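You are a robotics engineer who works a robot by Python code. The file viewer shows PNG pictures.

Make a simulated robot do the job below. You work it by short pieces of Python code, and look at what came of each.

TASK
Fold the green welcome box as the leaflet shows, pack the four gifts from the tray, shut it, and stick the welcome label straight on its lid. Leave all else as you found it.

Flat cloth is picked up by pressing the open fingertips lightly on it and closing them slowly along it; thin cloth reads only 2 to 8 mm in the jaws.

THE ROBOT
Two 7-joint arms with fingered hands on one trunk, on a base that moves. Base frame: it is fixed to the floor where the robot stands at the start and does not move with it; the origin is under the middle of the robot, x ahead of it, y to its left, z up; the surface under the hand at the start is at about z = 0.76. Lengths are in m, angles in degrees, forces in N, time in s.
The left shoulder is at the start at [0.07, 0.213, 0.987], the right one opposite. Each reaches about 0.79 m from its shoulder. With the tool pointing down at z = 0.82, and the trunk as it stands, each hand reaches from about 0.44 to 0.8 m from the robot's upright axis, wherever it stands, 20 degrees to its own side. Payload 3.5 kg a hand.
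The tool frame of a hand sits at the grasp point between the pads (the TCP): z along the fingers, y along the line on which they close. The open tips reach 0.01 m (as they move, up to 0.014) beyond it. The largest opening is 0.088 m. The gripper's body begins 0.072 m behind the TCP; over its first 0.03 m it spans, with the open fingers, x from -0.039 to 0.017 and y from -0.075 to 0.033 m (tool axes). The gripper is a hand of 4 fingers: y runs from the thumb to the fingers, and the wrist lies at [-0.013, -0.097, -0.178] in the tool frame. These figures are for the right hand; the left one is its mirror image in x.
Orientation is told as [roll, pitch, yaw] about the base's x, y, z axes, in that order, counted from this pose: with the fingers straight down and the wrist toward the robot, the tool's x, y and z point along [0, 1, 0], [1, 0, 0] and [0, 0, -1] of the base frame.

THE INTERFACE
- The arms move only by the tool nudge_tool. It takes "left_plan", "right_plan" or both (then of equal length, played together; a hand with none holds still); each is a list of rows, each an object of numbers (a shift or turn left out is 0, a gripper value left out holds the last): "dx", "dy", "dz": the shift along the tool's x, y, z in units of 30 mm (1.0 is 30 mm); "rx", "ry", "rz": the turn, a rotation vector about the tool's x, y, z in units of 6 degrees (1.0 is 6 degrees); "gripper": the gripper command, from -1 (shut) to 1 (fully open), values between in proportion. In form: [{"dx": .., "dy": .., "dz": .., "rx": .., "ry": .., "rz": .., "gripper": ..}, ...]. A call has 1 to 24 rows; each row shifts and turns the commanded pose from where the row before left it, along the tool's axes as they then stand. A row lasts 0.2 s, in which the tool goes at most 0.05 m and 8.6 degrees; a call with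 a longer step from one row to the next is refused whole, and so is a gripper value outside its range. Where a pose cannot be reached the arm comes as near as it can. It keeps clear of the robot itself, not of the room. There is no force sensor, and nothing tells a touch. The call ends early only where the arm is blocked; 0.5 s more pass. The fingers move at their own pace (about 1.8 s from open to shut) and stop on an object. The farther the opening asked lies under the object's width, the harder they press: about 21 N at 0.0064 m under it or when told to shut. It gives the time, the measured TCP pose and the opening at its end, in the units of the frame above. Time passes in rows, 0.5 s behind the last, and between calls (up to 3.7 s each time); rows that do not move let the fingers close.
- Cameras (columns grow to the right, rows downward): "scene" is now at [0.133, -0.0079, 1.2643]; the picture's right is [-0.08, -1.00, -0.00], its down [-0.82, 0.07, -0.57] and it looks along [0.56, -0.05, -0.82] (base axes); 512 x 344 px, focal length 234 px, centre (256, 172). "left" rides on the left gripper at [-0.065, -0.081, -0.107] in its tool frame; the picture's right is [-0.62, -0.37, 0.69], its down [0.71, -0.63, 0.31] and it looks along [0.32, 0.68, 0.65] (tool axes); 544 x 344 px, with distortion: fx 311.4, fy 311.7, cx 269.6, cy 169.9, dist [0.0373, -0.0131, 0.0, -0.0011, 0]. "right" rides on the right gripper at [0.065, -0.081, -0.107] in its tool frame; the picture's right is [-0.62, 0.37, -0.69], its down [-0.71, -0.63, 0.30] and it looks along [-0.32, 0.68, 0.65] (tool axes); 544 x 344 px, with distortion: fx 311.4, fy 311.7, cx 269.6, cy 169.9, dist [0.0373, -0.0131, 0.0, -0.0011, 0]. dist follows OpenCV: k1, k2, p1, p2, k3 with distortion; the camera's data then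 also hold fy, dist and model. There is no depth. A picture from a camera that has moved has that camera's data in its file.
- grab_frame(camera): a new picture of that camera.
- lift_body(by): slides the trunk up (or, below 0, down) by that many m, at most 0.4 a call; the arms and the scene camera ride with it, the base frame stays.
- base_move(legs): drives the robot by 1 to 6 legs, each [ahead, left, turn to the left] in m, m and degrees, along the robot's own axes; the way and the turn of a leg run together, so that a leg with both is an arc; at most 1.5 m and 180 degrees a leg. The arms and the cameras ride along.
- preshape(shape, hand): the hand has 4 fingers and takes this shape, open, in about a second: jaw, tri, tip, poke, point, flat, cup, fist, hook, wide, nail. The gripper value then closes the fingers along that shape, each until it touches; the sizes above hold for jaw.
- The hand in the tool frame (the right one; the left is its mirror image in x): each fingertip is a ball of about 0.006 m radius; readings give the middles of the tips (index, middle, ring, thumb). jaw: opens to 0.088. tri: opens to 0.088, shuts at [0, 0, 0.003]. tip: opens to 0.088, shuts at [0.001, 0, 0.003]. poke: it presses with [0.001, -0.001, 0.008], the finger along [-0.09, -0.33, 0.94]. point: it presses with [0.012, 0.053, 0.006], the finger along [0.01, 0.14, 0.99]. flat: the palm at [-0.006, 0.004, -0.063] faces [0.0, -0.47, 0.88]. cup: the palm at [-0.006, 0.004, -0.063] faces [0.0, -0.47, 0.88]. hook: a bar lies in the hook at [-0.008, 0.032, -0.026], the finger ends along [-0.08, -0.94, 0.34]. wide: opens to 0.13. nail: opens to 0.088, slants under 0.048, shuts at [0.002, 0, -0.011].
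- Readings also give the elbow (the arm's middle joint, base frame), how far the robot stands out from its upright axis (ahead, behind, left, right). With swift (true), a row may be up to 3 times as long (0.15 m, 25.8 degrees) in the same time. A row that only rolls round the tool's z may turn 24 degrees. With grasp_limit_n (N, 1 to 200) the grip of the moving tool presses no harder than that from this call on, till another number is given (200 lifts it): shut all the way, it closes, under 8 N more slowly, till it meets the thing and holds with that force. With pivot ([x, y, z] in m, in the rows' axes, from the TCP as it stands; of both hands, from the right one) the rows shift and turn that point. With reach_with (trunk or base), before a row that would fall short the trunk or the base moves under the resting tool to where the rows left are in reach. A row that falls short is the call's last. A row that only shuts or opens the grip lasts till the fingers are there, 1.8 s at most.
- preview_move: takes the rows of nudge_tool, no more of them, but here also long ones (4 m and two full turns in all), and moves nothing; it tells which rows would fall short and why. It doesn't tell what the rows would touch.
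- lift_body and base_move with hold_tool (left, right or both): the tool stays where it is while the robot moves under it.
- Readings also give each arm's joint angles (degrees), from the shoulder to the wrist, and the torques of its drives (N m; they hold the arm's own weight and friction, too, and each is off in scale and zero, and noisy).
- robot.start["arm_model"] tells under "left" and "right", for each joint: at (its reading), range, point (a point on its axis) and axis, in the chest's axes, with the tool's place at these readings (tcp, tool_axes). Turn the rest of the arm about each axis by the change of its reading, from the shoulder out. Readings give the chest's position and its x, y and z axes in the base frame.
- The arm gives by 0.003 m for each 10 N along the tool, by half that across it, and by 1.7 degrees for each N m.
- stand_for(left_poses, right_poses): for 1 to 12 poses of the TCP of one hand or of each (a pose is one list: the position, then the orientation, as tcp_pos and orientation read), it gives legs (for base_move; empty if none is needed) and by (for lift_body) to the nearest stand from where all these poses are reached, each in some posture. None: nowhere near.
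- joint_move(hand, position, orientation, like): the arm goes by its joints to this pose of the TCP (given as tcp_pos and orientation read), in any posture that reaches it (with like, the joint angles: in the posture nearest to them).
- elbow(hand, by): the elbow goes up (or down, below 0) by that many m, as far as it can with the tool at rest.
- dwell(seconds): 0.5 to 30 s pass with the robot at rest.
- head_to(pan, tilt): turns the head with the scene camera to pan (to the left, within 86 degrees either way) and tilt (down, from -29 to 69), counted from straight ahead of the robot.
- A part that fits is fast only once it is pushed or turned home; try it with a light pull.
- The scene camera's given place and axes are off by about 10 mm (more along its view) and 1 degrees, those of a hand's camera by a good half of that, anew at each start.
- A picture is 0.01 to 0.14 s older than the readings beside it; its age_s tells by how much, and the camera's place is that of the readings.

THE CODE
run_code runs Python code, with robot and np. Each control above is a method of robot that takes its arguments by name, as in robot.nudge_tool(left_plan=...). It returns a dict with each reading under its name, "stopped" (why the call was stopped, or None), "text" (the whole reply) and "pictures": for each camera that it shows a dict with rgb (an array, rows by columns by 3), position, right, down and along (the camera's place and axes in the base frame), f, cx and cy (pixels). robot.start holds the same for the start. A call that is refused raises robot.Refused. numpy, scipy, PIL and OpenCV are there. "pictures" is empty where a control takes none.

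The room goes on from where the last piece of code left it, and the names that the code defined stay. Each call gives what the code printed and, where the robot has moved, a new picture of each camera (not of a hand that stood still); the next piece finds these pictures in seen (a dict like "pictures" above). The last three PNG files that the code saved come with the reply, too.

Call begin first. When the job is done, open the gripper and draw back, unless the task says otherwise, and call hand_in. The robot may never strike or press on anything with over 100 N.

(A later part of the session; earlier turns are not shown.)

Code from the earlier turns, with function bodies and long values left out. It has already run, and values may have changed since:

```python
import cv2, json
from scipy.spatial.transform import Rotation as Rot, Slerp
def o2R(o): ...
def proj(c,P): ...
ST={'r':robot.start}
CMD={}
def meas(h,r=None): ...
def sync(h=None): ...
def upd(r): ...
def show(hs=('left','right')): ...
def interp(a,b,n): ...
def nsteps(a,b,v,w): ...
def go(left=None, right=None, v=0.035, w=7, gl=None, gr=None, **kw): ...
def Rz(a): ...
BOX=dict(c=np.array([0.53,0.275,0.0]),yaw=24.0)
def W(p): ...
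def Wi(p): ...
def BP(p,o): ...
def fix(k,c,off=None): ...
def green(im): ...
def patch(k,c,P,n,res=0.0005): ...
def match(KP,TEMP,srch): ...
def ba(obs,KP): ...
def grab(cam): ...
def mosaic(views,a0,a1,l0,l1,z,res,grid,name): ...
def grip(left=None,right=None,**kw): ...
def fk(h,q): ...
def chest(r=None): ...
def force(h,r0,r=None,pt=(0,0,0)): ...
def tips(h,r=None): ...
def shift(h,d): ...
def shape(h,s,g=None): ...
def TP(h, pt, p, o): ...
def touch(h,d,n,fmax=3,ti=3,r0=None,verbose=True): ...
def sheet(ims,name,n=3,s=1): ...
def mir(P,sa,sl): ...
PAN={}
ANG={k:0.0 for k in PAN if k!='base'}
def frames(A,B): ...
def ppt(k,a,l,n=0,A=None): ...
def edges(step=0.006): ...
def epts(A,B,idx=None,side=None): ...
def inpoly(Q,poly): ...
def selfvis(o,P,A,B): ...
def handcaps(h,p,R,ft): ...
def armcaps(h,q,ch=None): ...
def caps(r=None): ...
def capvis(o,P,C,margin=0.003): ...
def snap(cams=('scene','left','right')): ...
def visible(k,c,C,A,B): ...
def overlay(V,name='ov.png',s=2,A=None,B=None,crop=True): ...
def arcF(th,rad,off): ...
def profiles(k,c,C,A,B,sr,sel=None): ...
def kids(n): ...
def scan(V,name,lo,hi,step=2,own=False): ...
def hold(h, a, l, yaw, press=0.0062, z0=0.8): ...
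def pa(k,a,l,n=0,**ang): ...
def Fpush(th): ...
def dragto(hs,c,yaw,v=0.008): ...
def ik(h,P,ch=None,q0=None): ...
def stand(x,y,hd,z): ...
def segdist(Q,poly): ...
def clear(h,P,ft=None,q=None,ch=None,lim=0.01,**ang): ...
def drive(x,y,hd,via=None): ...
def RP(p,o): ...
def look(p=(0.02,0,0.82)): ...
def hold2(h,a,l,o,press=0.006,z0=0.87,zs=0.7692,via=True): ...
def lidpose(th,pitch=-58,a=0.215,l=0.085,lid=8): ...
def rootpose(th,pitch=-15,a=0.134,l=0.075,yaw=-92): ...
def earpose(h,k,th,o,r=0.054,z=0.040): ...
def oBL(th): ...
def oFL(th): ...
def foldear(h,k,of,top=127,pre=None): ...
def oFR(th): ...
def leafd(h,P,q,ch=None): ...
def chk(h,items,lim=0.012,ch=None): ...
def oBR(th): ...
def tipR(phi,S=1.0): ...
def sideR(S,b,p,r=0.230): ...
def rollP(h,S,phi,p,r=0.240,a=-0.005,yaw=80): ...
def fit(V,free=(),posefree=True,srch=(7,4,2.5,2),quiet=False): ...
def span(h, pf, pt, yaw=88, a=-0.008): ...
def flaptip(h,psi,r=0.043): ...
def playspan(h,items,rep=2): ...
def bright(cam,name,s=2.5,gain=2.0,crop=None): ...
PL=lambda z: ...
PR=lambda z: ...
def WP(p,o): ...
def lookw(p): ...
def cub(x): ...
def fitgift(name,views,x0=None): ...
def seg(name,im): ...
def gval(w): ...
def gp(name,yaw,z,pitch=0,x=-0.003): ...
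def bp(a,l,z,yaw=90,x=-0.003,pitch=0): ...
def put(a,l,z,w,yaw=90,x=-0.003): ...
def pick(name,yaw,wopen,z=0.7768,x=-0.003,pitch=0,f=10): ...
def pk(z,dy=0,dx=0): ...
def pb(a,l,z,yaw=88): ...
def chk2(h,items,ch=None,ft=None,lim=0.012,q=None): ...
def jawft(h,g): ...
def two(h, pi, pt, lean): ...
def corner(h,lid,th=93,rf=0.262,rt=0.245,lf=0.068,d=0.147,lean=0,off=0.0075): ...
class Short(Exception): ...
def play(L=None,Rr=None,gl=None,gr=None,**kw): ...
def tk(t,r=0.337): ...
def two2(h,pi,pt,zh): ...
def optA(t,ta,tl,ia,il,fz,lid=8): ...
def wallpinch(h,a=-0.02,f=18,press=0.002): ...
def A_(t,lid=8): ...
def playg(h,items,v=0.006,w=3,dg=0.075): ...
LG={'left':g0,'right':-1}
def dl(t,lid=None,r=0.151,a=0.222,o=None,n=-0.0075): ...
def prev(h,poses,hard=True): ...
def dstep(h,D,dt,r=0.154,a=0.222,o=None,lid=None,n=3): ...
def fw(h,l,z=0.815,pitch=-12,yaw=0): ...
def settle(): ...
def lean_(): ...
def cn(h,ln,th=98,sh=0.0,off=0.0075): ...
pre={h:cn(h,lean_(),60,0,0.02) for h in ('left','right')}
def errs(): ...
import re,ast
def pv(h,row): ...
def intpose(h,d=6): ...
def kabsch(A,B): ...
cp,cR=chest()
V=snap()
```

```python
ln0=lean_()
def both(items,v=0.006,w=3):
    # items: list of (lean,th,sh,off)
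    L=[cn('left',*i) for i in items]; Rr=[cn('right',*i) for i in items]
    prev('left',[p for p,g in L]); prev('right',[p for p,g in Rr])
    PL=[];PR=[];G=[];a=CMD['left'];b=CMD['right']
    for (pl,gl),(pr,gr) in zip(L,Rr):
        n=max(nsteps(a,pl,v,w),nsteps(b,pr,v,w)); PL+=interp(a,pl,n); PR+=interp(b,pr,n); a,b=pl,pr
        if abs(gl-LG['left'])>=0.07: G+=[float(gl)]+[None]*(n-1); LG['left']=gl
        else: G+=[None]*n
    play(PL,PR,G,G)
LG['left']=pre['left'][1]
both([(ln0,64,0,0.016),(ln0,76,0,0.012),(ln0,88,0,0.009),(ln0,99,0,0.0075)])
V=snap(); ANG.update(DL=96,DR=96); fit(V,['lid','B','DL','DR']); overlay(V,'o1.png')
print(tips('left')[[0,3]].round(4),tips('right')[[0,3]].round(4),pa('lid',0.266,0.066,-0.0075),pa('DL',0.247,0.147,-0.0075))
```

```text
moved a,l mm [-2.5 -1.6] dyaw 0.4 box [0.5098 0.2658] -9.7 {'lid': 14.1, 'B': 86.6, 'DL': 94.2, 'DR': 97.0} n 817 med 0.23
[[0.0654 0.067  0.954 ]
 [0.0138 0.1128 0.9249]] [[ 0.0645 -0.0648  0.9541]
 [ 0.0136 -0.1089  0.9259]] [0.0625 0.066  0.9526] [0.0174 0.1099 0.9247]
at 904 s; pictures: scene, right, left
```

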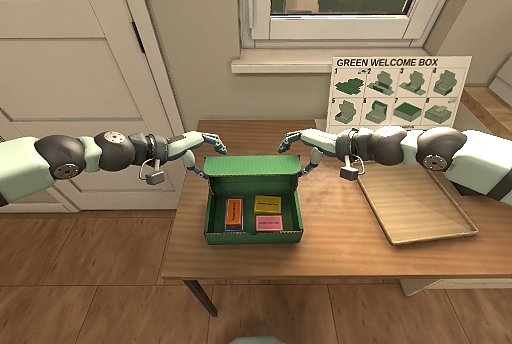

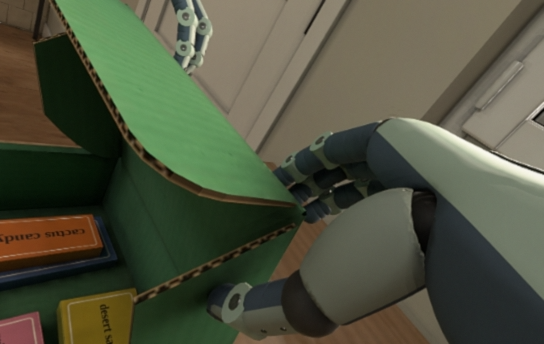

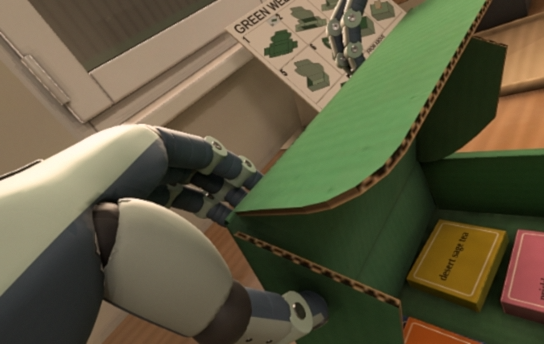

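```python
ANG['B']=89
both([(12,100,0.001,0.0075),(18,100,0.002,0.0075),(24,100,0.003,0.0075),(30,100,0.004,0.0075)],v=0.005)
V=snap(); ANG.update(lid=29,B=90,DL=97,DR=97); fit(V,['lid','B','DL','DR']); overlay(V,'o1.png')
print(tips('left')[[0,3]].round(4),tips('right')[[0,3]].round(4),pa('lid',0.262,0.066,-0.0075),pa('DL',0.243,0.147,-0.0075))
```

```text
moved a,l mm [0.5 1.1] dyaw -0.1 box [0.5104 0.2668] -9.8 {'lid': 25.2, 'B': 92.1, 'DL': 98.5, 'DR': 97.5} n 967 med 0.24
[[ 0.0235  0.0631  0.9366]
 [-0.0128  0.1046  0.8962]] [[ 0.0232 -0.0672  0.9373]
 [-0.0126 -0.1096  0.8959]] [0.0235 0.066  0.9396] [-0.012   0.1068  0.9   ]
at 907 s; pictures: scene, right, left
```

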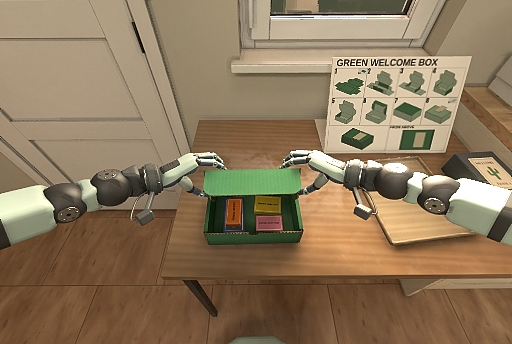

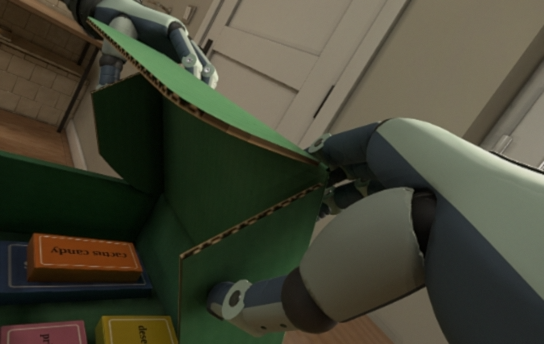

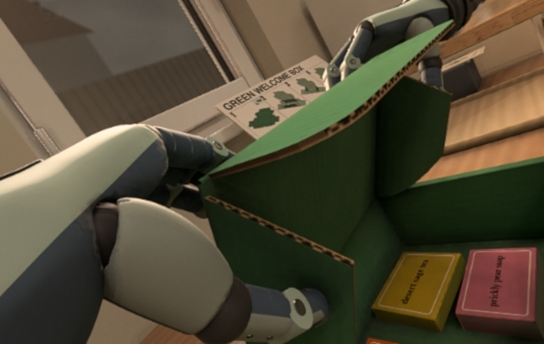

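```python
both([(34,99,0.005,0.0075),(38,99,0.005,0.0075),(43,98,0.006,0.0075)],v=0.004)
V=snap(); ANG.update(lid=40); fit(V,['lid','B','DL','DR']); overlay(V,'o1.png')
print(tips('left')[[0,3]].round(4),tips('right')[[0,3]].round(4),pa('lid',0.260,0.066,-0.0075),pa('DL',0.241,0.147,-0.0075))
```

```text
moved a,l mm [-4.1 -0.2] dyaw -0.2 box [0.5064 0.2673] -10.0 {'lid': 39.8, 'B': 91.5, 'DL': 99.7, 'DR': 96.0} n 818 med 0.35
[[-0.0006  0.065   0.9193]
 [-0.023   0.1033  0.8753]] [[ 0.0028 -0.0643  0.9196]
 [-0.0218 -0.1056  0.8736]] [0.0005 0.066  0.9233] [-0.0243  0.1059  0.8762]
at 909 s; pictures: scene, right, left
```

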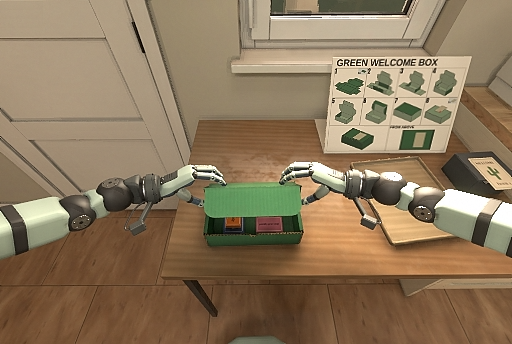

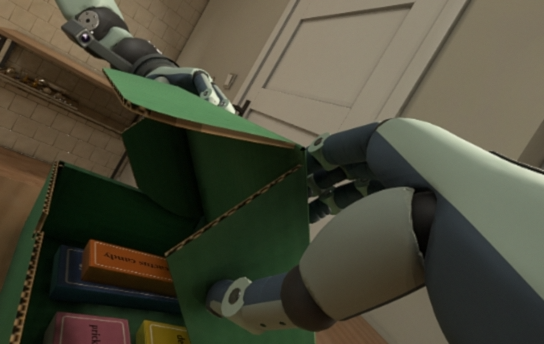

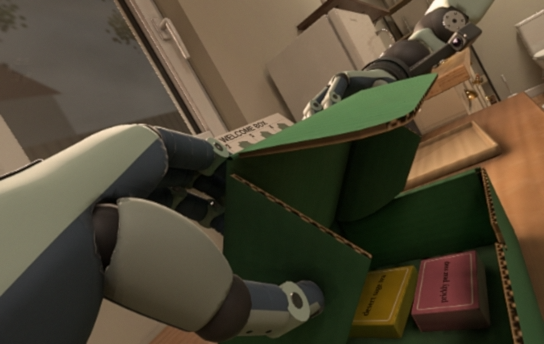

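```python
both([(47,97,0.006,0.0075),(51,96,0.006,0.0075),(55,95,0.006,0.0075)],v=0.004)
V=snap(); ANG.update(lid=52,DL=95,DR=95); fit(V,['lid','B','DL','DR','tuck','F']); overlay(V,'o1.png')
print(tips('left')[[0,3]].round(4),tips('right')[[0,3]].round(4),pa('lid',0.260,0.066,-0.0075),pa('DL',0.241,0.147,-0.0075))
```

```text
moved a,l mm [-2.5 -0.3] dyaw -0.4 box [0.5039 0.2675] -10.5 {'lid': 52.4, 'B': 91.6, 'DL': 97.8, 'DR': 97.5, 'tuck': 65.6, 'F': 86.6} n 673 med 0.34
[[-0.0182  0.0668  0.9013]
 [-0.0306  0.1082  0.8532]] [[-0.0161 -0.066   0.9011]
 [-0.027  -0.1063  0.8545]] [-0.0182  0.066   0.9053] [-0.0321  0.1073  0.854 ]
at 911 s; pictures: scene, right, left
```

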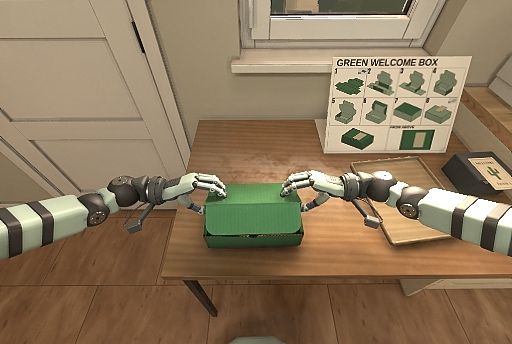

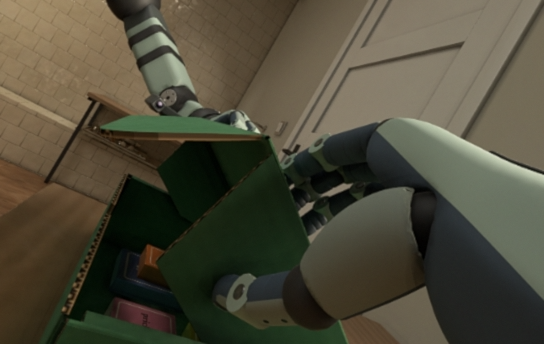

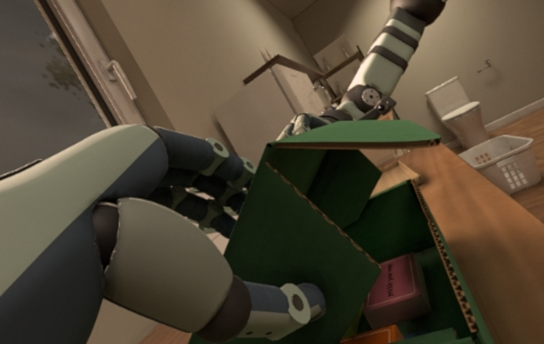

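```python
both([(55,82,0.006,0.0075),(55,72,0.006,0.0075)],v=0.005)
V=snap(); ANG.update(DL=89,DR=89); fit(V,['lid','B','DL','DR'])
both([(51,72,0.006,0.0075),(47,72,0.006,0.0075)],v=0.004)
V=snap(); ANG.update(lid=50); fit(V,['lid','B','DL','DR','tuck']); overlay(V,'o1.png')
print(tips('left')[[0,3]].round(4),tips('right')[[0,3]].round(4),pa('lid',0.260,0.066,-0.0075))
```

```text
moved a,l mm [-3.5 -0.3] dyaw -0.1 box [0.5004 0.2679] -10.6 {'lid': 50.5, 'B': 91.6, 'DL': 86.6, 'DR': 90.5} n 756 med 0.28
moved a,l mm [-0.6 -0.6] dyaw -0.2 box [0.4997 0.2674] -10.8 {'lid': 44.8, 'B': 91.6, 'DL': 88.4, 'DR': 89.6, 'tuck': 65.0} n 813 med 0.23
[[-0.0078  0.061   0.9163]
 [-0.0261  0.1249  0.8699]] [[-0.0047 -0.0649  0.9153]
 [-0.022  -0.1243  0.8689]] [-0.0076  0.066   0.9165]
at 915 s; pictures: scene, right, left
```

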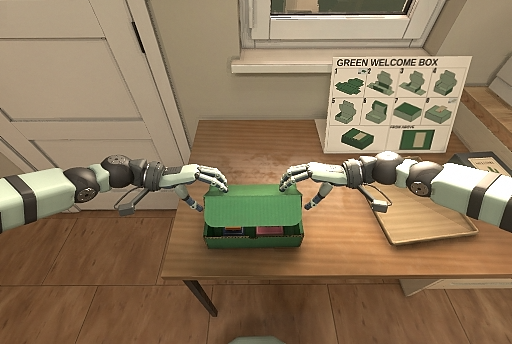

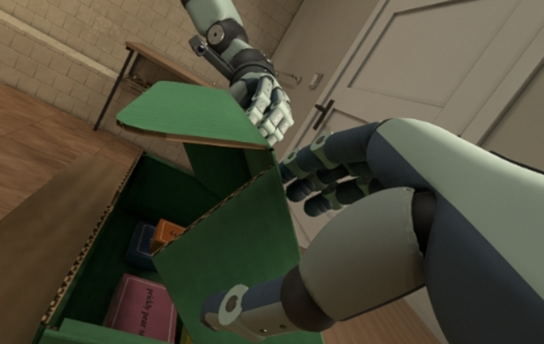

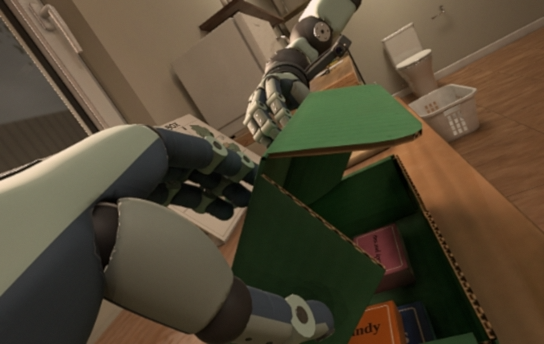

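```python
both([(43,70,0.004,0.0075),(39,68,0.002,0.0075)],v=0.004)
V=snap(); ANG.update(lid=40); fit(V,['lid','B','DL','DR']); print(tips('left')[0].round(4),tips('right')[0].round(4),pa('lid',0.264,0.066,-0.0075))
both([(35,66,0.0,0.0075),(32,64,0.0,0.0075)],v=0.004)
V=snap(); ANG.update(lid=ANG['lid']-2); fit(V,['lid','B','DL','DR','tuck']); print(tips('left')[0].round(4),tips('right')[0].round(4),pa('lid',0.266,0.066,-0.0075))
```

```text
moved a,l mm [0.9 0.5] dyaw 0.5 box [0.5006 0.2677] -10.3 {'lid': 38.0, 'B': 92.0, 'DL': 86.8, 'DR': 89.2} n 881 med 0.21
[0.0007 0.063  0.9276] [ 0.0003 -0.0676  0.9278] [-0.0005  0.066   0.9279]
moved a,l mm [-0.9  0.1] dyaw -0.4 box [0.4998 0.2679] -10.7 {'lid': 38.9, 'B': 91.3, 'DL': 87.3, 'DR': 87.7, 'tuck': 65.5} n 828 med 0.28
[0.0128 0.0651 0.9371] [ 0.0151 -0.0665  0.9371] [-0.0014  0.066   0.9292]
at 918 s; pictures: scene, right, left
```

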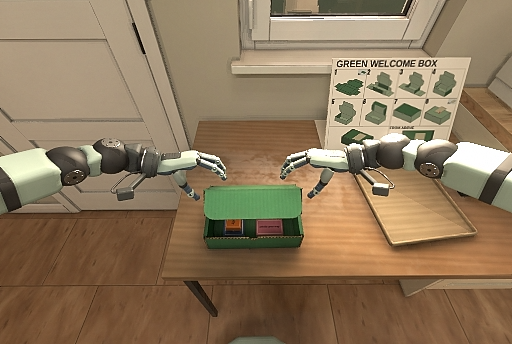

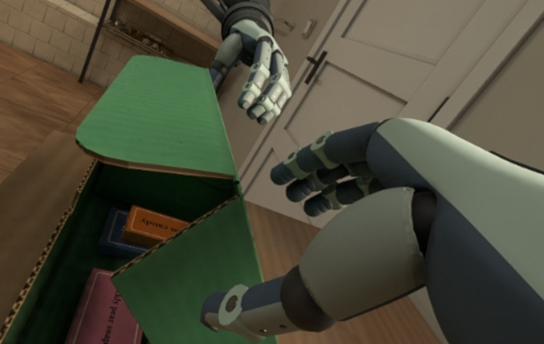

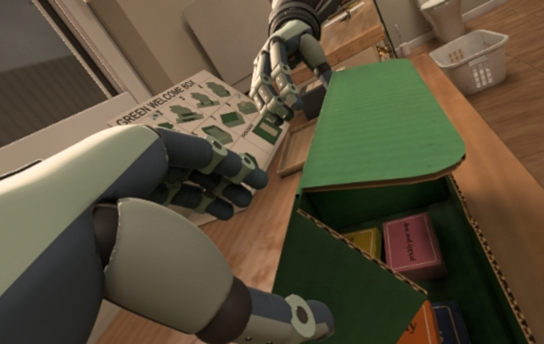

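```python
def tg(dl_,th,lt=0.0,ra=0.262,ta=0.331,dL=0.03,oi=0.0075,ot=0.0075,zl=0.45):
    lid=180-dl_-ANG['B']
    pi=pa('lid',ra,lt+dL,-oi,lid=lid); pt=pa('tuck',ta,lt,-ot,lid=lid,tuck=th)
    return two2('right',pi,pt,[0.25,zl,-1]),dict(lid=lid,tuck=th)
def bs(l0=0.03,z=0.805,da=0.0,lean=12,pitch=-15):
    R=Rot.from_euler('y',lean,degrees=True).as_matrix()@o2R([0,pitch,-90])
    ft=np.array(jawft('left',1)); u=R@(ft[0]-ft[3]); R=Rz(-np.degrees(np.arctan2(u[0],-u[1])))@R
    return TP('left',(ft[0]+ft[3])/2,[0.0815+da,l0,z],R)
print(np.array([Wi(bs()[0]+bs()[1]@np.array(t)) for t in jawft('left',1)]).round(4))
for (sa,sl,hd,cz) in ((-0.47,0.0,0,1.0),(-0.46,0.12,-12,1.0),(-0.44,0.2,-20,1.0),(-0.46,0.15,-8,0.98)):
    p=W([sa,sl,0]); st=(p[0],p[1],BOX['yaw']+hd); ch=stand(*st,cz); print(np.round(st,3),'edge %.3f'%((0.399-p[0])*0.98-(0.51-p[1])*0.198))
    chk2('left',[(bs(),dict(lid=39))],ch,jawft('left',1),q=[110,60,50,100,0,-30,-90])
    q=[120,40,50,100,40,0,-50]
    for d_,th in ((50,66),(32,85),(21,105)):
        (P,g),ang=tg(d_,th); print(round(g,2),end=' '); q=chk2('right',[(P,ang)],ch,jawft('right',g),q=q)
```

```text
[[ 0.0815 -0.0179  0.8179]
 [ 0.0952 -0.0189  0.8148]
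 [ 0.1104 -0.018   0.8145]
 [ 0.0815  0.0779  0.7921]]
[  0.038   0.355 -10.655] edge 0.323
l {'lid': 39} [104.  21.  52.  65.   4. -57. -85.] 0.0 {'B': ('t2', 0), 'lid': ('t1', 3)}
0.39 r {'lid': 39, 'tuck': 66} [134.  24.  71. 111.  51. -15.  -7.] 0.0 {'lid': ('i2', -1), 'tuck': ('t2', -1)}
0.3 r {'lid': 57, 'tuck': 85} [128.  32.  69. 138.  44.  32.  -7.] 0.0 {'lid': ('i2', 0), 'tuck': ('t2', -1)}
0.16 r {'lid': 68, 'tuck': 105} [ 91.  49.  69. 143.  -9.  49. -85.] 0.0 {'F': ('t2', 6), 'lid': ('i2', -1), 'tuck': ('t2', -1)}
[  0.07    0.471 -22.655] edge 0.315
l {'lid': 39} [106.  27.  54.  77.   8. -41. -80.] 0.0 {'B': ('t2', 0), 'lid': ('t1', 3)}
0.39 r {'lid': 39, 'tuck': 66} [133.  30.  69. 109.  47. -22. -24.] 0.0 {'lid': ('i2', -1), 'tuck': ('t2', -1)}
0.3 r {'lid': 57, 'tuck': 85} [123.  48.  67. 136.  30.  18. -37.] 0.0 {'lid': ('i2', 0), 'tuck': ('t2', -1)}
0.16 r {'lid': 68, 'tuck': 105} [100.  60.  62. 138.  -6.  21. -84.] 0.0 {'F': ('t2', 6), 'lid': ('i2', -1), 'tuck': ('t2', -1)}
[  0.104   0.546 -30.655] edge 0.296
l {'lid': 39} [107.  29.  56.  84.   9. -30. -75.] 0.0 {'B': ('t2', 0), 'lid': ('t1', 3)}
0.39 r {'lid': 39, 'tuck': 66} [132.  32.  67. 106.  45. -28. -35.] 0.0 {'lid': ('i2', -1), 'tuck': ('t2', -1)}
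0.3 r {'lid': 57, 'tuck': 85} [123.  55.  64. 131.  25.   5. -50.] 0.0 {'lid': ('i2', 0), 'tuck': ('t2', -1)}
0.16 r {'lid': 68, 'tuck': 105} [104.  64.  59. 132.  -4.   3. -85.] 0.0 {'F': ('t2', 6), 'lid': ('i2', -1), 'tuck': ('t2', -1)}
[  0.075   0.5   -18.655] edge 0.315
l {'lid': 39} [105.  16.  57.  68.   8. -44. -76.] 0.0 {'B': ('t2', 0), 'lid': ('t1', 3)}
0.39 r {'lid': 39, 'tuck': 66} [138.  39.  66. 111.  50. -26. -27.] 0.0 {'lid': ('i2', -1), 'tuck': ('t2', -1)}
0.3 r {'lid': 57, 'tuck': 85} [131.  61.  64. 139.  34.  11. -38.] 0.0 {'lid': ('i2', 0), 'tuck': ('t2', -1)}
0.16 r {'lid': 68, 'tuck': 105} [111.  74.  56. 141.  -0.  15. -82.] 0.0 {'F': ('t2', 6), 'lid': ('i2', -1), 'tuck': ('t2', -1)}
at 918 s; pictures: none, as the robot has not moved
```

```python
PL=[shift('left',[0,0.03,0.04]),RP([0.43,0.25,0.99],[0,-15,-55])]; PR=[shift('right',[0,-0.03,0.04]),RP([0.42,-0.22,0.99],[0,-15,50])]
prev('left',PL); prev('right',PR); go(left=PL,right=PR,v=0.025)
p=W([-0.485,0.135,0]); drive(p[0],p[1],BOX['yaw']-14)
upd(robot.lift_body(by=-0.06,hold_tool='both')); look((0.0,0,0.84)); settle(); show()
V=snap(); fit(V,['lid','B','DL','DR','tuck','F']); overlay(V,'o1.png')
Pb=bs(lean=18,pitch=-6)
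chk2('left',[(Pb,{})],None,jawft('left',1)); print(np.array([Wi(Pb[0]+Pb[1]@np.array(t)) for t in jawft('left',1)]).round(4))
q=None
for d_,th in ((50,66),(40,72),(32,90),(28,105),(21,105)):
    (P,g),ang=tg(d_,th); print(round(g,2),end=' '); q=chk2('right',[(P,ang)],None,jawft('right',g),q=q)
```

```text
[0.0481, 0.4893, -24.5]
left p [0.5429 0.5361 0.9892] o [-0.1, -15.0, -79.7] gap 0.0651 err [0. 0. 0.] rerr [0. 0. 0.] q [161.3, 76.5, 46.5, 116.2, 50.5, -33.7, -85.2]
right p [0.3386 0.1144 0.9886] o [0.0, -15.1, 25.5] gap 0.0661 err [0. 0. 0.] rerr [0. 0. 0.] q [149.7, 78.1, 63.6, 124.0, 54.0, -25.1, -75.1]
moved a,l mm [-1.8 -1. ] dyaw 0.3 box [0.4979 0.2673] -10.3 {'lid': 37.9, 'B': 91.6, 'DL': 83.1, 'DR': 89.3, 'tuck': 71.0, 'F': 86.4} n 1018 med 0.26
l {} [101.  17.  58.  56.  23. -54. -84.] 0.0 {'B': ('t2', 0), 'lid': ('t1', 6)}
[[ 0.0815 -0.0193  0.8106]
 [ 0.0947 -0.02    0.8059]
 [ 0.1099 -0.0192  0.8041]
 [ 0.0815  0.0793  0.7994]]
0.39 r {'lid': 38, 'tuck': 66} [126.  28.  72. 101.  50. -22. -32.] 0.0 {'lid': ('i2', 0), 'tuck': ('t2', -1)}
0.37 r {'lid': 48, 'tuck': 72} [123.  38.  72. 117.  42.  -3. -32.] 0.0 {'lid': ('i2', -1), 'tuck': ('t2', -1)}
0.26 r {'lid': 56, 'tuck': 90} [113.  49.  70. 129.  25.  16. -50.] 0.0 {'lid': ('i2', -1), 'tuck': ('t2', -1)}
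0.16 r {'lid': 60, 'tuck': 105} [102.  55.  68. 130.   6.  17. -73.] 0.0 {'lid': ('i2', -1), 'tuck': ('t2', -1)}
0.16 r {'lid': 67, 'tuck': 105} [ 95.  58.  66. 130.  -5.  14. -85.] 0.0 {'F': ('t2', 6), 'lid': ('i2', -1), 'tuck': ('t2', -1)}
at 925 s; pictures: scene, right, left
```

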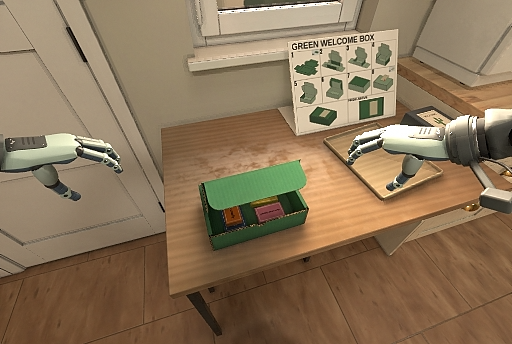

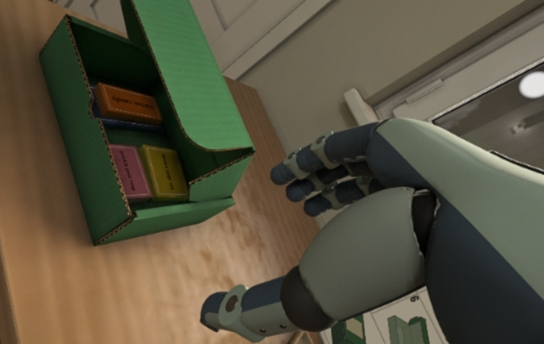

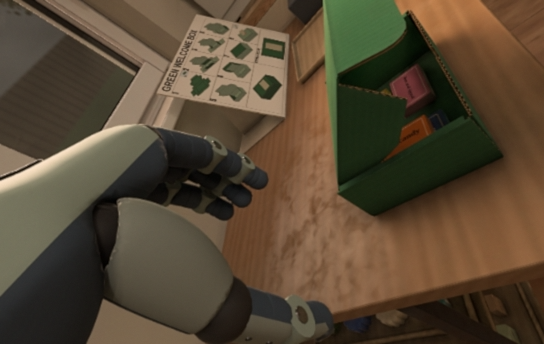

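```python
ANG.update(DL=88,tuck=67)
PL=[bs(l0=0.14,z=0.90,da=0.01,lean=14,pitch=-6),bs(l0=0.04,z=0.86,da=0.02,lean=16,pitch=-6),bs(l0=0.035,z=0.808,da=0.012,lean=18,pitch=-6),bs(l0=0.035,z=0.808,da=0.001,lean=18,pitch=-6)]
a_=CMD['left']; allp=[]
for p_ in PL: allp+=interp(a_,p_,3); a_=p_
chk2('left',[(p_,{}) for p_ in allp],None,jawft('left',1)); prev('left',PL)
(Pt,gt),_=tg(50,66,lt=0.01,oi=0.014,ot=0.016)
PR=[(Pt[0]-Pt[1][:,2]*0.06,Pt[1]),Pt]; prev('right',PR+[tg(d_,th,lt=0.01)[0][0] for d_,th in ((40,72),(32,90),(28,105),(21,105))]); print(gt)
```

```text
l {} [144.  62.  48. 105.  37. -39. -85.] 0.0 {}
l {} [131.  48.  51.  90.  30. -47. -86.] 0.0 {}
l {} [119.  32.  50.  69.  26. -60. -87.] 0.0 {}
l {} [115.  27.  53.  65.  25. -59. -85.] 0.0 {}
l {} [111.  22.  54.  60.  23. -59. -83.] 0.0 {}
l {} [108.  16.  55.  53.  22. -60. -81.] 0.0 {}
l {} [106.  16.  55.  53.  22. -59. -82.] 0.0 {}
l {} [104.  16.  55.  53.  21. -58. -82.] 0.0 {}
l {} [101.  15.  55.  52.  20. -57. -82.] 0.0 {}
l {} [102.  16.  55.  54.  20. -56. -82.] 0.0 {'B': ('t2', 8)}
l {} [102.  17.  56.  56.  20. -55. -82.] 0.0 {'B': ('t2', 5), 'lid': ('i2', 10)}
l {} [103.  18.  56.  57.  21. -54. -82.] 0.0 {'B': ('t2', 1), 'lid': ('i2', 7)}
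0.5625888221190725
at 925 s; pictures: scene
```

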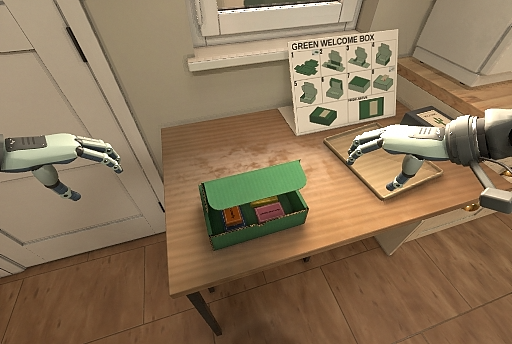

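```python
grip(left=1,right=gt,grasp_limit_n=200); LG['right']=gt
go(left=PL[:2],v=0.025); go(left=PL[2:],v=0.008)
go(right=PR[0],v=0.025); go(right=PR[1],v=0.012); show()
V=snap(); fit(V,['lid','B','tuck']); overlay(V,'o1.png')
print(tips('left').round(4),tips('right')[[0,3]].round(4),pa('lid',0.262,0.04,-0.0075),pa('tuck',0.331,0.01,-0.0075))
```

```text
left p [0.5873 0.2891 0.8084] o [-18.2, -5.9, -96.9] gap 0.0809 err [-0.0006  0.0029 -0.0012] rerr [-0.2  0.1  0. ] q [104.5, 19.0, 52.8, 61.3, 15.3, -53.1, -77.9]
right p [0.4734 0.2934 0.9399] o [18.7, 11.6, 7.9] gap 0.0695 err [-0.0002 -0.0013  0.0006] rerr [0.  0.2 0. ] q [130.0, 25.0, 68.2, 100.4, 46.7, -25.1, -26.1]
moved a,l mm [0.6 0.4] dyaw 0.2 box [0.4986 0.2676] -10.1 {'lid': 40.0, 'B': 90.6, 'tuck': 58.3} n 461 med 0.29
[[ 0.0807 -0.0114  0.8131]
 [ 0.0945 -0.0129  0.8075]
 [ 0.1079 -0.0127  0.8053]
 [ 0.0805  0.0856  0.803 ]] [[ 0.0063  0.0379  0.9307]
 [-0.0682  0.0093  0.9459]] [0.0015 0.04   0.9258] [-0.0647  0.01    0.9415]
at 941 s; pictures: scene, right, left
```

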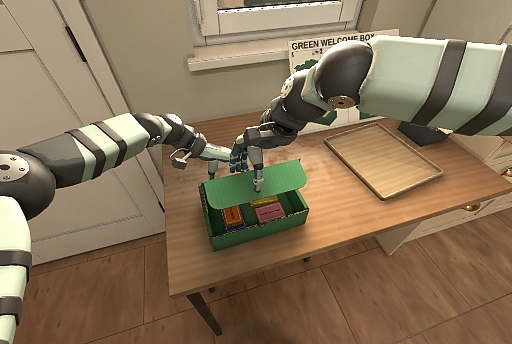

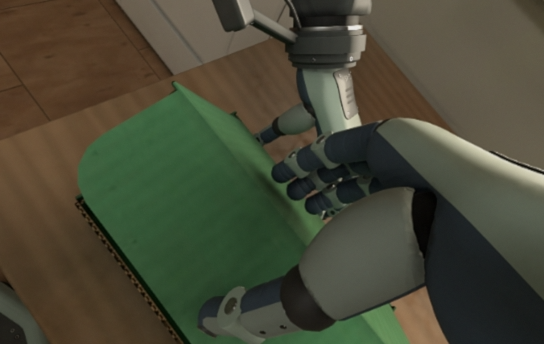

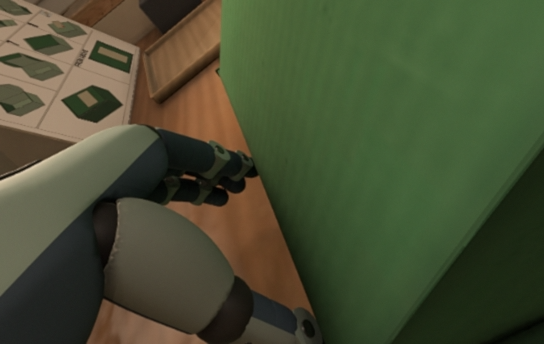

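```python
ANG.update(B=91.5,tuck=66,lid=38.5)
def TG(d_,th,**k):
    (P,g),ang=tg(d_,th,lt=0.01,**k); return P,g
playg('right',[TG(*x) for x in ((50,66),(46,69),(42,74),(39,80),(37,87))],v=0.005)
V=snap(); ANG.update(lid=52,tuck=84); fit(V,['lid','B','tuck']); overlay(V,'o1.png')
print(tips('right')[[0,3]].round(4),pa('lid',0.262,0.04,-0.0075),pa('tuck',0.331,0.01,-0.0075),'tuck tip',pa('tuck',0.3505,0,-0.0015),'wall top',pa('F',-0.143,0.05,0.0015))
```

```text
moved a,l mm [-1.  0.] dyaw 0.5 box [0.4976 0.2678] -9.6 {'lid': 52.3, 'B': 90.9, 'tuck': 80.0} n 426 med 0.25
[[-0.0178  0.0395  0.908 ]
 [-0.0781  0.0114  0.8911]] [-0.0181  0.04    0.9076] [-0.0799  0.01    0.8932] tuck tip [-0.0899  0.      0.8754] wall top [-0.0769  0.05    0.8305]
at 946 s; pictures: scene, right
```

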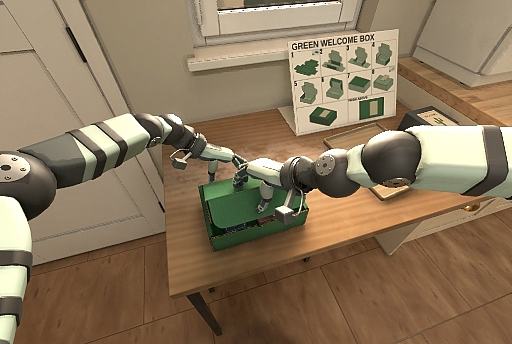

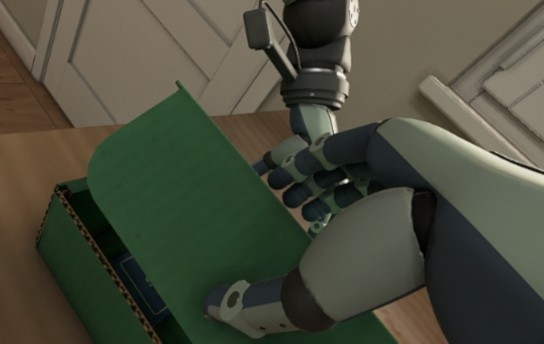

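```python
ANG.update(B=91.5)
playg('right',[TG(*x) for x in ((35,94),(33,101),(31.5,107))],v=0.004,dg=0.065)
V=snap(); ANG.update(lid=58,tuck=102); fit(V,['lid','B','tuck','F']); overlay(V,'o2.png',s=3)
print(tips('right')[[0,3]].round(4),pa('lid',0.262,0.04,-0.0075),pa('tuck',0.331,0.01,-0.0075),'tuck tip',pa('tuck',0.3505,0,-0.0015),'wall top',pa('F',-0.143,0.05,0.0015))
sheet([cv2.resize(V[2][1]['rgb'],None,fx=2,fy=2,interpolation=cv2.INTER_CUBIC),cv2.resize(V[0][1]['rgb'][130:280,170:350],None,fx=4.5,fy=4.5,interpolation=cv2.INTER_CUBIC)],'a.png',2)
```

```text
moved a,l mm [ 1.6 -0.2] dyaw 0.3 box [0.4992 0.2674] -9.3 {'lid': 58.4, 'B': 90.5, 'tuck': 92.0, 'F': 88.1} n 452 med 0.27
[[-0.028   0.0402  0.899 ]
 [-0.077   0.0105  0.8661]] [-0.0247  0.04    0.8983] [-0.0784  0.01    0.8714] tuck tip [-0.0826  0.      0.8515] wall top [-0.0747  0.05    0.8305]
at 951 s; pictures: scene, right, left
```

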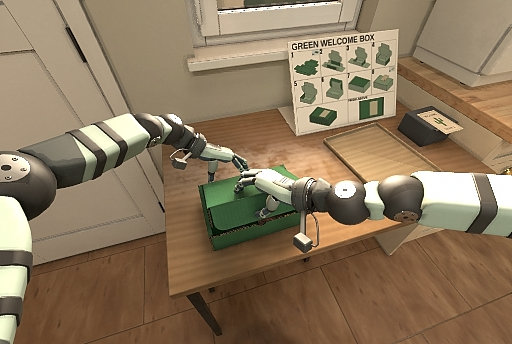

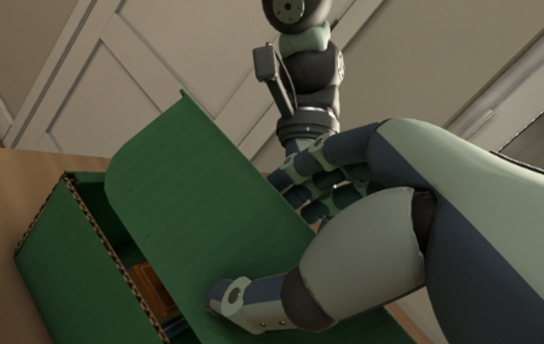

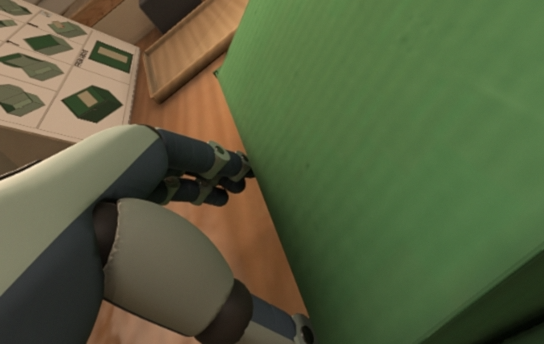

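```python
show(); (P,g)=TG(31.5,107); print(g,LG,[Wi(P[0]+P[1]@np.array(t)).round(4) for t in jawft('right',g)],ST['r']['right_fingertips'],jawft('right',LG['right']))
for t0 in (90,97,104):
    ANG.update(tuck=t0,F=86,B=91.5,lid=57.5); fit(V,['lid','tuck'])
    print('   ',tips('right')[[0,3]].round(4).tolist(),pa('lid',0.262,0.04,-0.0075),pa('tuck',0.335,0.01,-0.0075),'tuck tip',pa('tuck',0.3505,0,-0.0015),'wall top',pa('F',-0.143,0.05,0.0015))
overlay([V[2],V[0]],'o2.png',s=2.5)
```

```text
left p [0.5872 0.2891 0.8086] o [-18.2, -5.9, -96.9] gap 0.0783 err [-0.0007  0.0029 -0.001 ] rerr [-0.2  0.1  0. ] q [104.3, 18.9, 52.7, 61.0, 15.2, -53.3, -77.9]
right p [0.4528 0.2974 0.8852] o [14.6, -30.2, 19.0] gap 0.054 err [-0.0024 -0.0001  0.0006] rerr [-0.4  0.1  0. ] q [109.3, 51.9, 64.4, 130.5, 8.0, 17.7, -66.6]
0.14539080510516808 {'left': 0.4774374925563487, 'right': 0.18984066128596622} [array([-0.0243,  0.04  ,  0.899 ]), array([-0.0157,  0.0293,  0.8959]), array([-0.008 ,  0.0161,  0.8951]), array([-0.0684,  0.01  ,  0.8664])] [[0.0044, 0.0315, 0.0036], [-0.0091, 0.0318, 0.0022], [-0.0237, 0.0333, -0.0002], [0.0016, -0.0345, 0.0025]] [[0.005, 0.03158157421764827, 0.0027025398346785085], [-0.009, 0.03217649454829125, 0.003], [-0.024, 0.03217649454829125, 0], [-0.0005949203306429831, -0.03258157421764827, 0.002405079669357017]]
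moved a,l mm [2.3 0.3] dyaw -0.3 box [0.5015 0.2674] -9.6 {'lid': 57.6, 'tuck': 90.9} n 432 med 0.25
    [[-0.0305, 0.0397, 0.899], [-0.0793, 0.0097, 0.8661]] [-0.0263  0.04    0.8979] [-0.0824  0.01    0.8678] tuck tip [-0.085   0.      0.8514] wall top [-0.0773  0.05    0.8304]
moved a,l mm [-0. -0.] dyaw -0.0 box [0.5014 0.2673] -9.6 {'lid': 57.6, 'tuck': 91.0} n 431 med 0.25
    [[-0.0305, 0.0397, 0.899], [-0.0793, 0.0097, 0.8661]] [-0.0262  0.04    0.8979] [-0.0823  0.01    0.8678] tuck tip [-0.0848  0.      0.8513] wall top [-0.0773  0.05    0.8304]
moved a,l mm [0. 0.] dyaw 0.0 box [0.5014 0.2674] -9.6 {'lid': 57.6, 'tuck': 90.5} n 428 med 0.24
    [[-0.0305, 0.0396, 0.899], [-0.0793, 0.0096, 0.8661]] [-0.0262  0.04    0.8979] [-0.0826  0.01    0.8681] tuck tip [-0.0853 -0.      0.8517] wall top [-0.0773  0.05    0.8304]
at 951 s; pictures: o2.png
```

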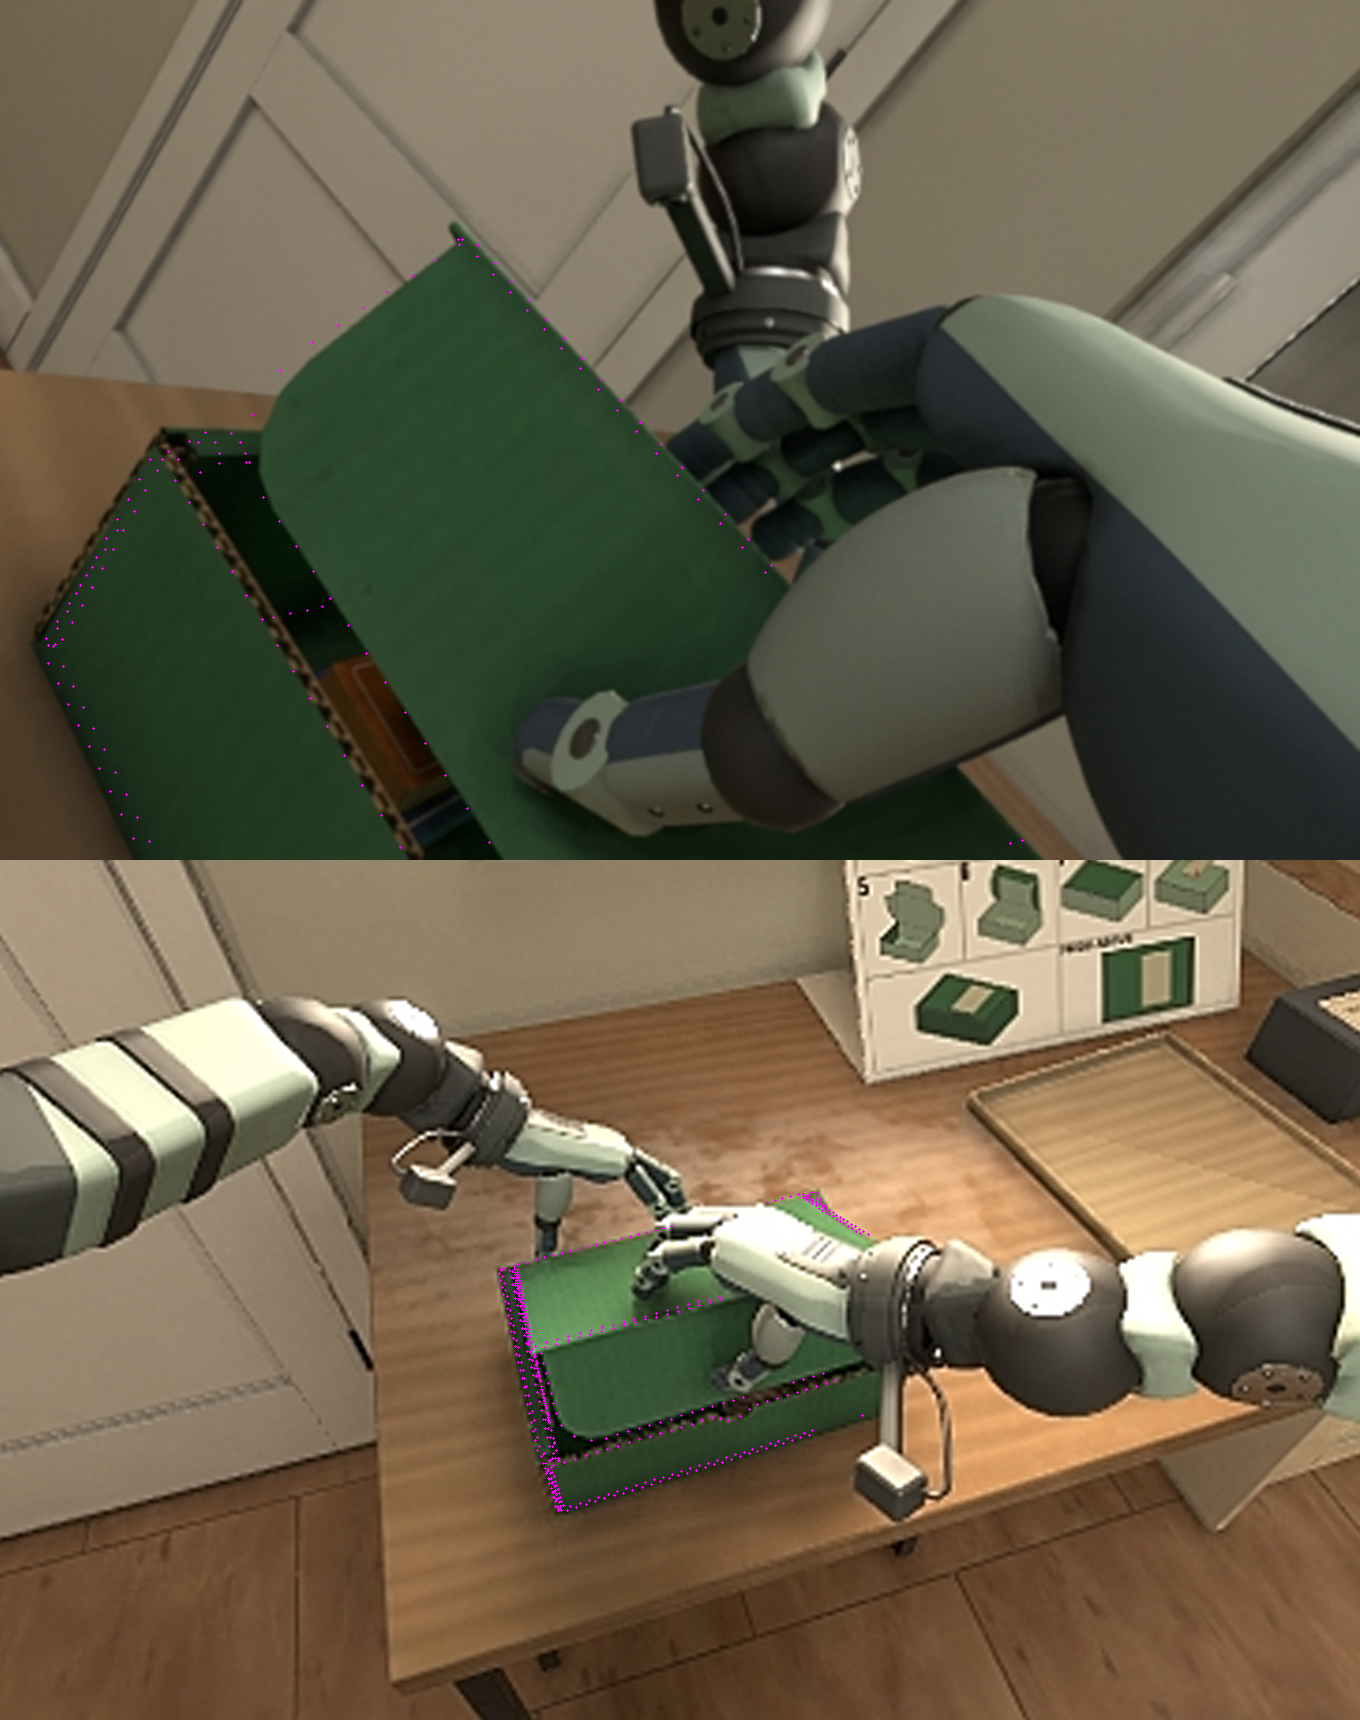

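```python
BOX.update(c=np.array([0.4988,0.2674,0]),yaw=-9.6); ANG.update(B=91.5,F=86,lid=57.5,tuck=99)
playg('right',[TG(*x) for x in ((30.5,110),(28.5,113))],v=0.003,dg=0.065)
V=snap(); tr=tips('right'); print(tr[[0,3]].round(4),ST['r']['right_finger_gap'])
```

```text
[[-0.0277  0.0393  0.8962]
 [-0.0685  0.0101  0.8589]] 0.0505
at 954 s; pictures: scene, right
```

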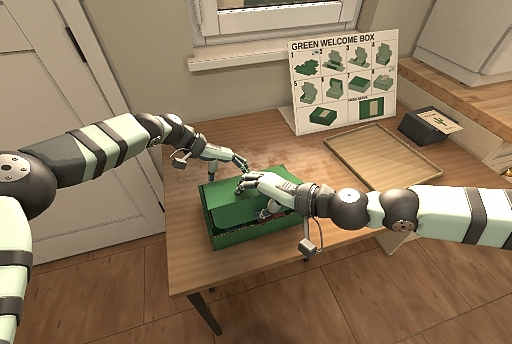

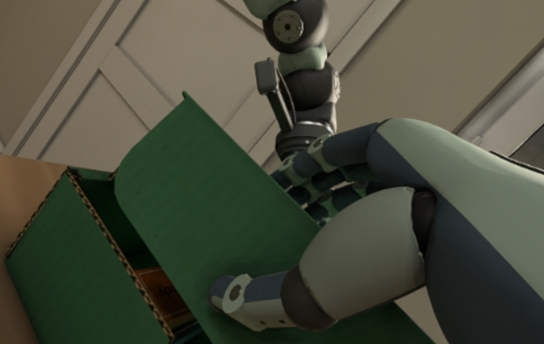

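```python
def outl(c,im,s,k,col,n=-0.0015,off=(0,0),**ang):
    Pn=np.array(PAN[k][3]); Q=np.array([W(pa(k,p[0],p[1],n,**ang)) for p in Pn]); pts=np.concatenate([Q[i]+(Q[(i+1)%len(Q)]-Q[i])*np.linspace(0,1,max(2,int(np.linalg.norm(Q[(i+1)%len(Q)]-Q[i])/0.003)))[:,None] for i in range(len(Q))])
    for u in proj(c,pts): cv2.circle(im,(int((u[0]+.5)*s-.5-off[0]),int((u[1]+.5)*s-.5-off[1])),1,col,-1)
ims=[]
for (k,c,C),s,crop in ((V[2],3,(0,60,330,344)),(V[0],7,(185,165,330,287))):
    im=cv2.resize(bright(c['rgb']) if False else np.clip((c['rgb']/255.)**0.7*255,0,255).astype(np.uint8),None,fx=s,fy=s,interpolation=cv2.INTER_CUBIC)
    outl(c,im,s,'F',(255,255,0))
    for th,col in ((98,(255,0,0)),(106,(255,0,255))): outl(c,im,s,'tuck',col,lid=60.5,tuck=th)
    ims.append(im[crop[1]*s:crop[3]*s,crop[0]*s:crop[2]*s])
sheet(ims,'a.png',2)
```

```text
at 954 s; pictures: none, as the robot has not moved
```

```python
sheet(ims,'a.png',2,0.9)
```

```text
at 954 s; pictures: a.png
```

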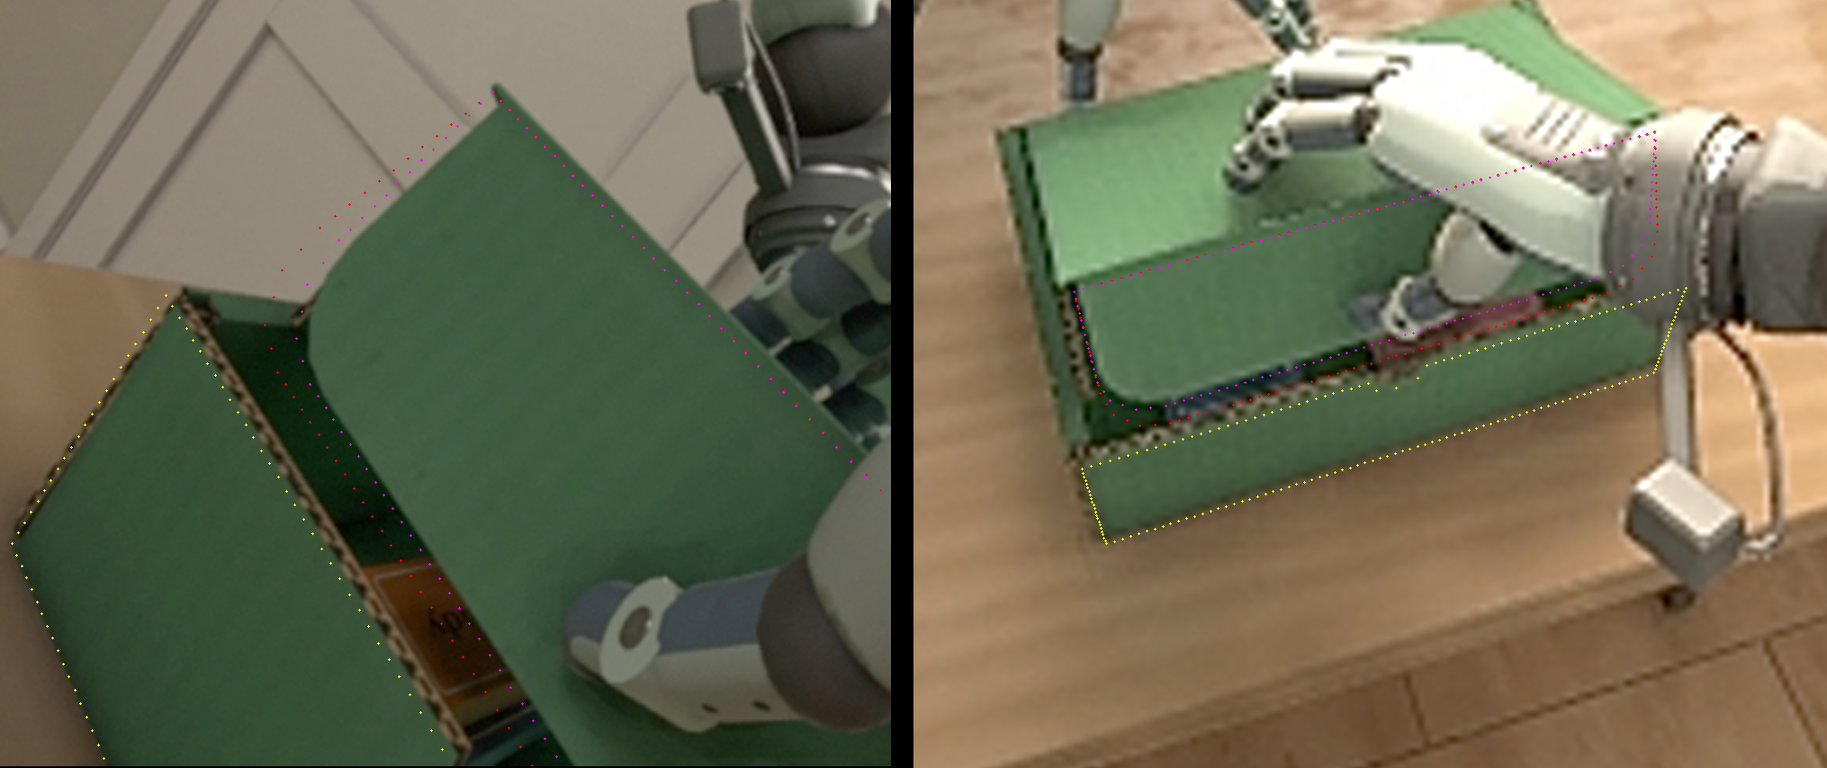

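```python
playg('right',[TG(26,111),TG(23.5,109,ta=0.330),TG(21,107,ta=0.328),TG(19,105,ta=0.325)],v=0.003,dg=0.09)
V=snap(); tr=tips('right'); print(tr[[0,3]].round(4),ST['r']['right_finger_gap'])
def zoom(V,crop=(185,165,330,287),name='a.png'):
    g=lambda x:np.clip((x/255.)**0.7*255,0,255).astype(np.uint8)
    a=cv2.resize(g(V[2][1]['rgb']),None,fx=1.8,fy=1.8,interpolation=cv2.INTER_CUBIC); b=V[0][1]['rgb'][crop[1]:crop[3],crop[0]:crop[2]]; s=a.shape[0]/b.shape[0]
    sheet([a,cv2.resize(g(b),None,fx=s,fy=s,interpolation=cv2.INTER_CUBIC)],name,2)
zoom(V)
```

```text
[[-0.0355  0.0401  0.8779]
 [-0.0748  0.0089  0.8426]] 0.0496
at 959 s; pictures: scene, right, a.png
```

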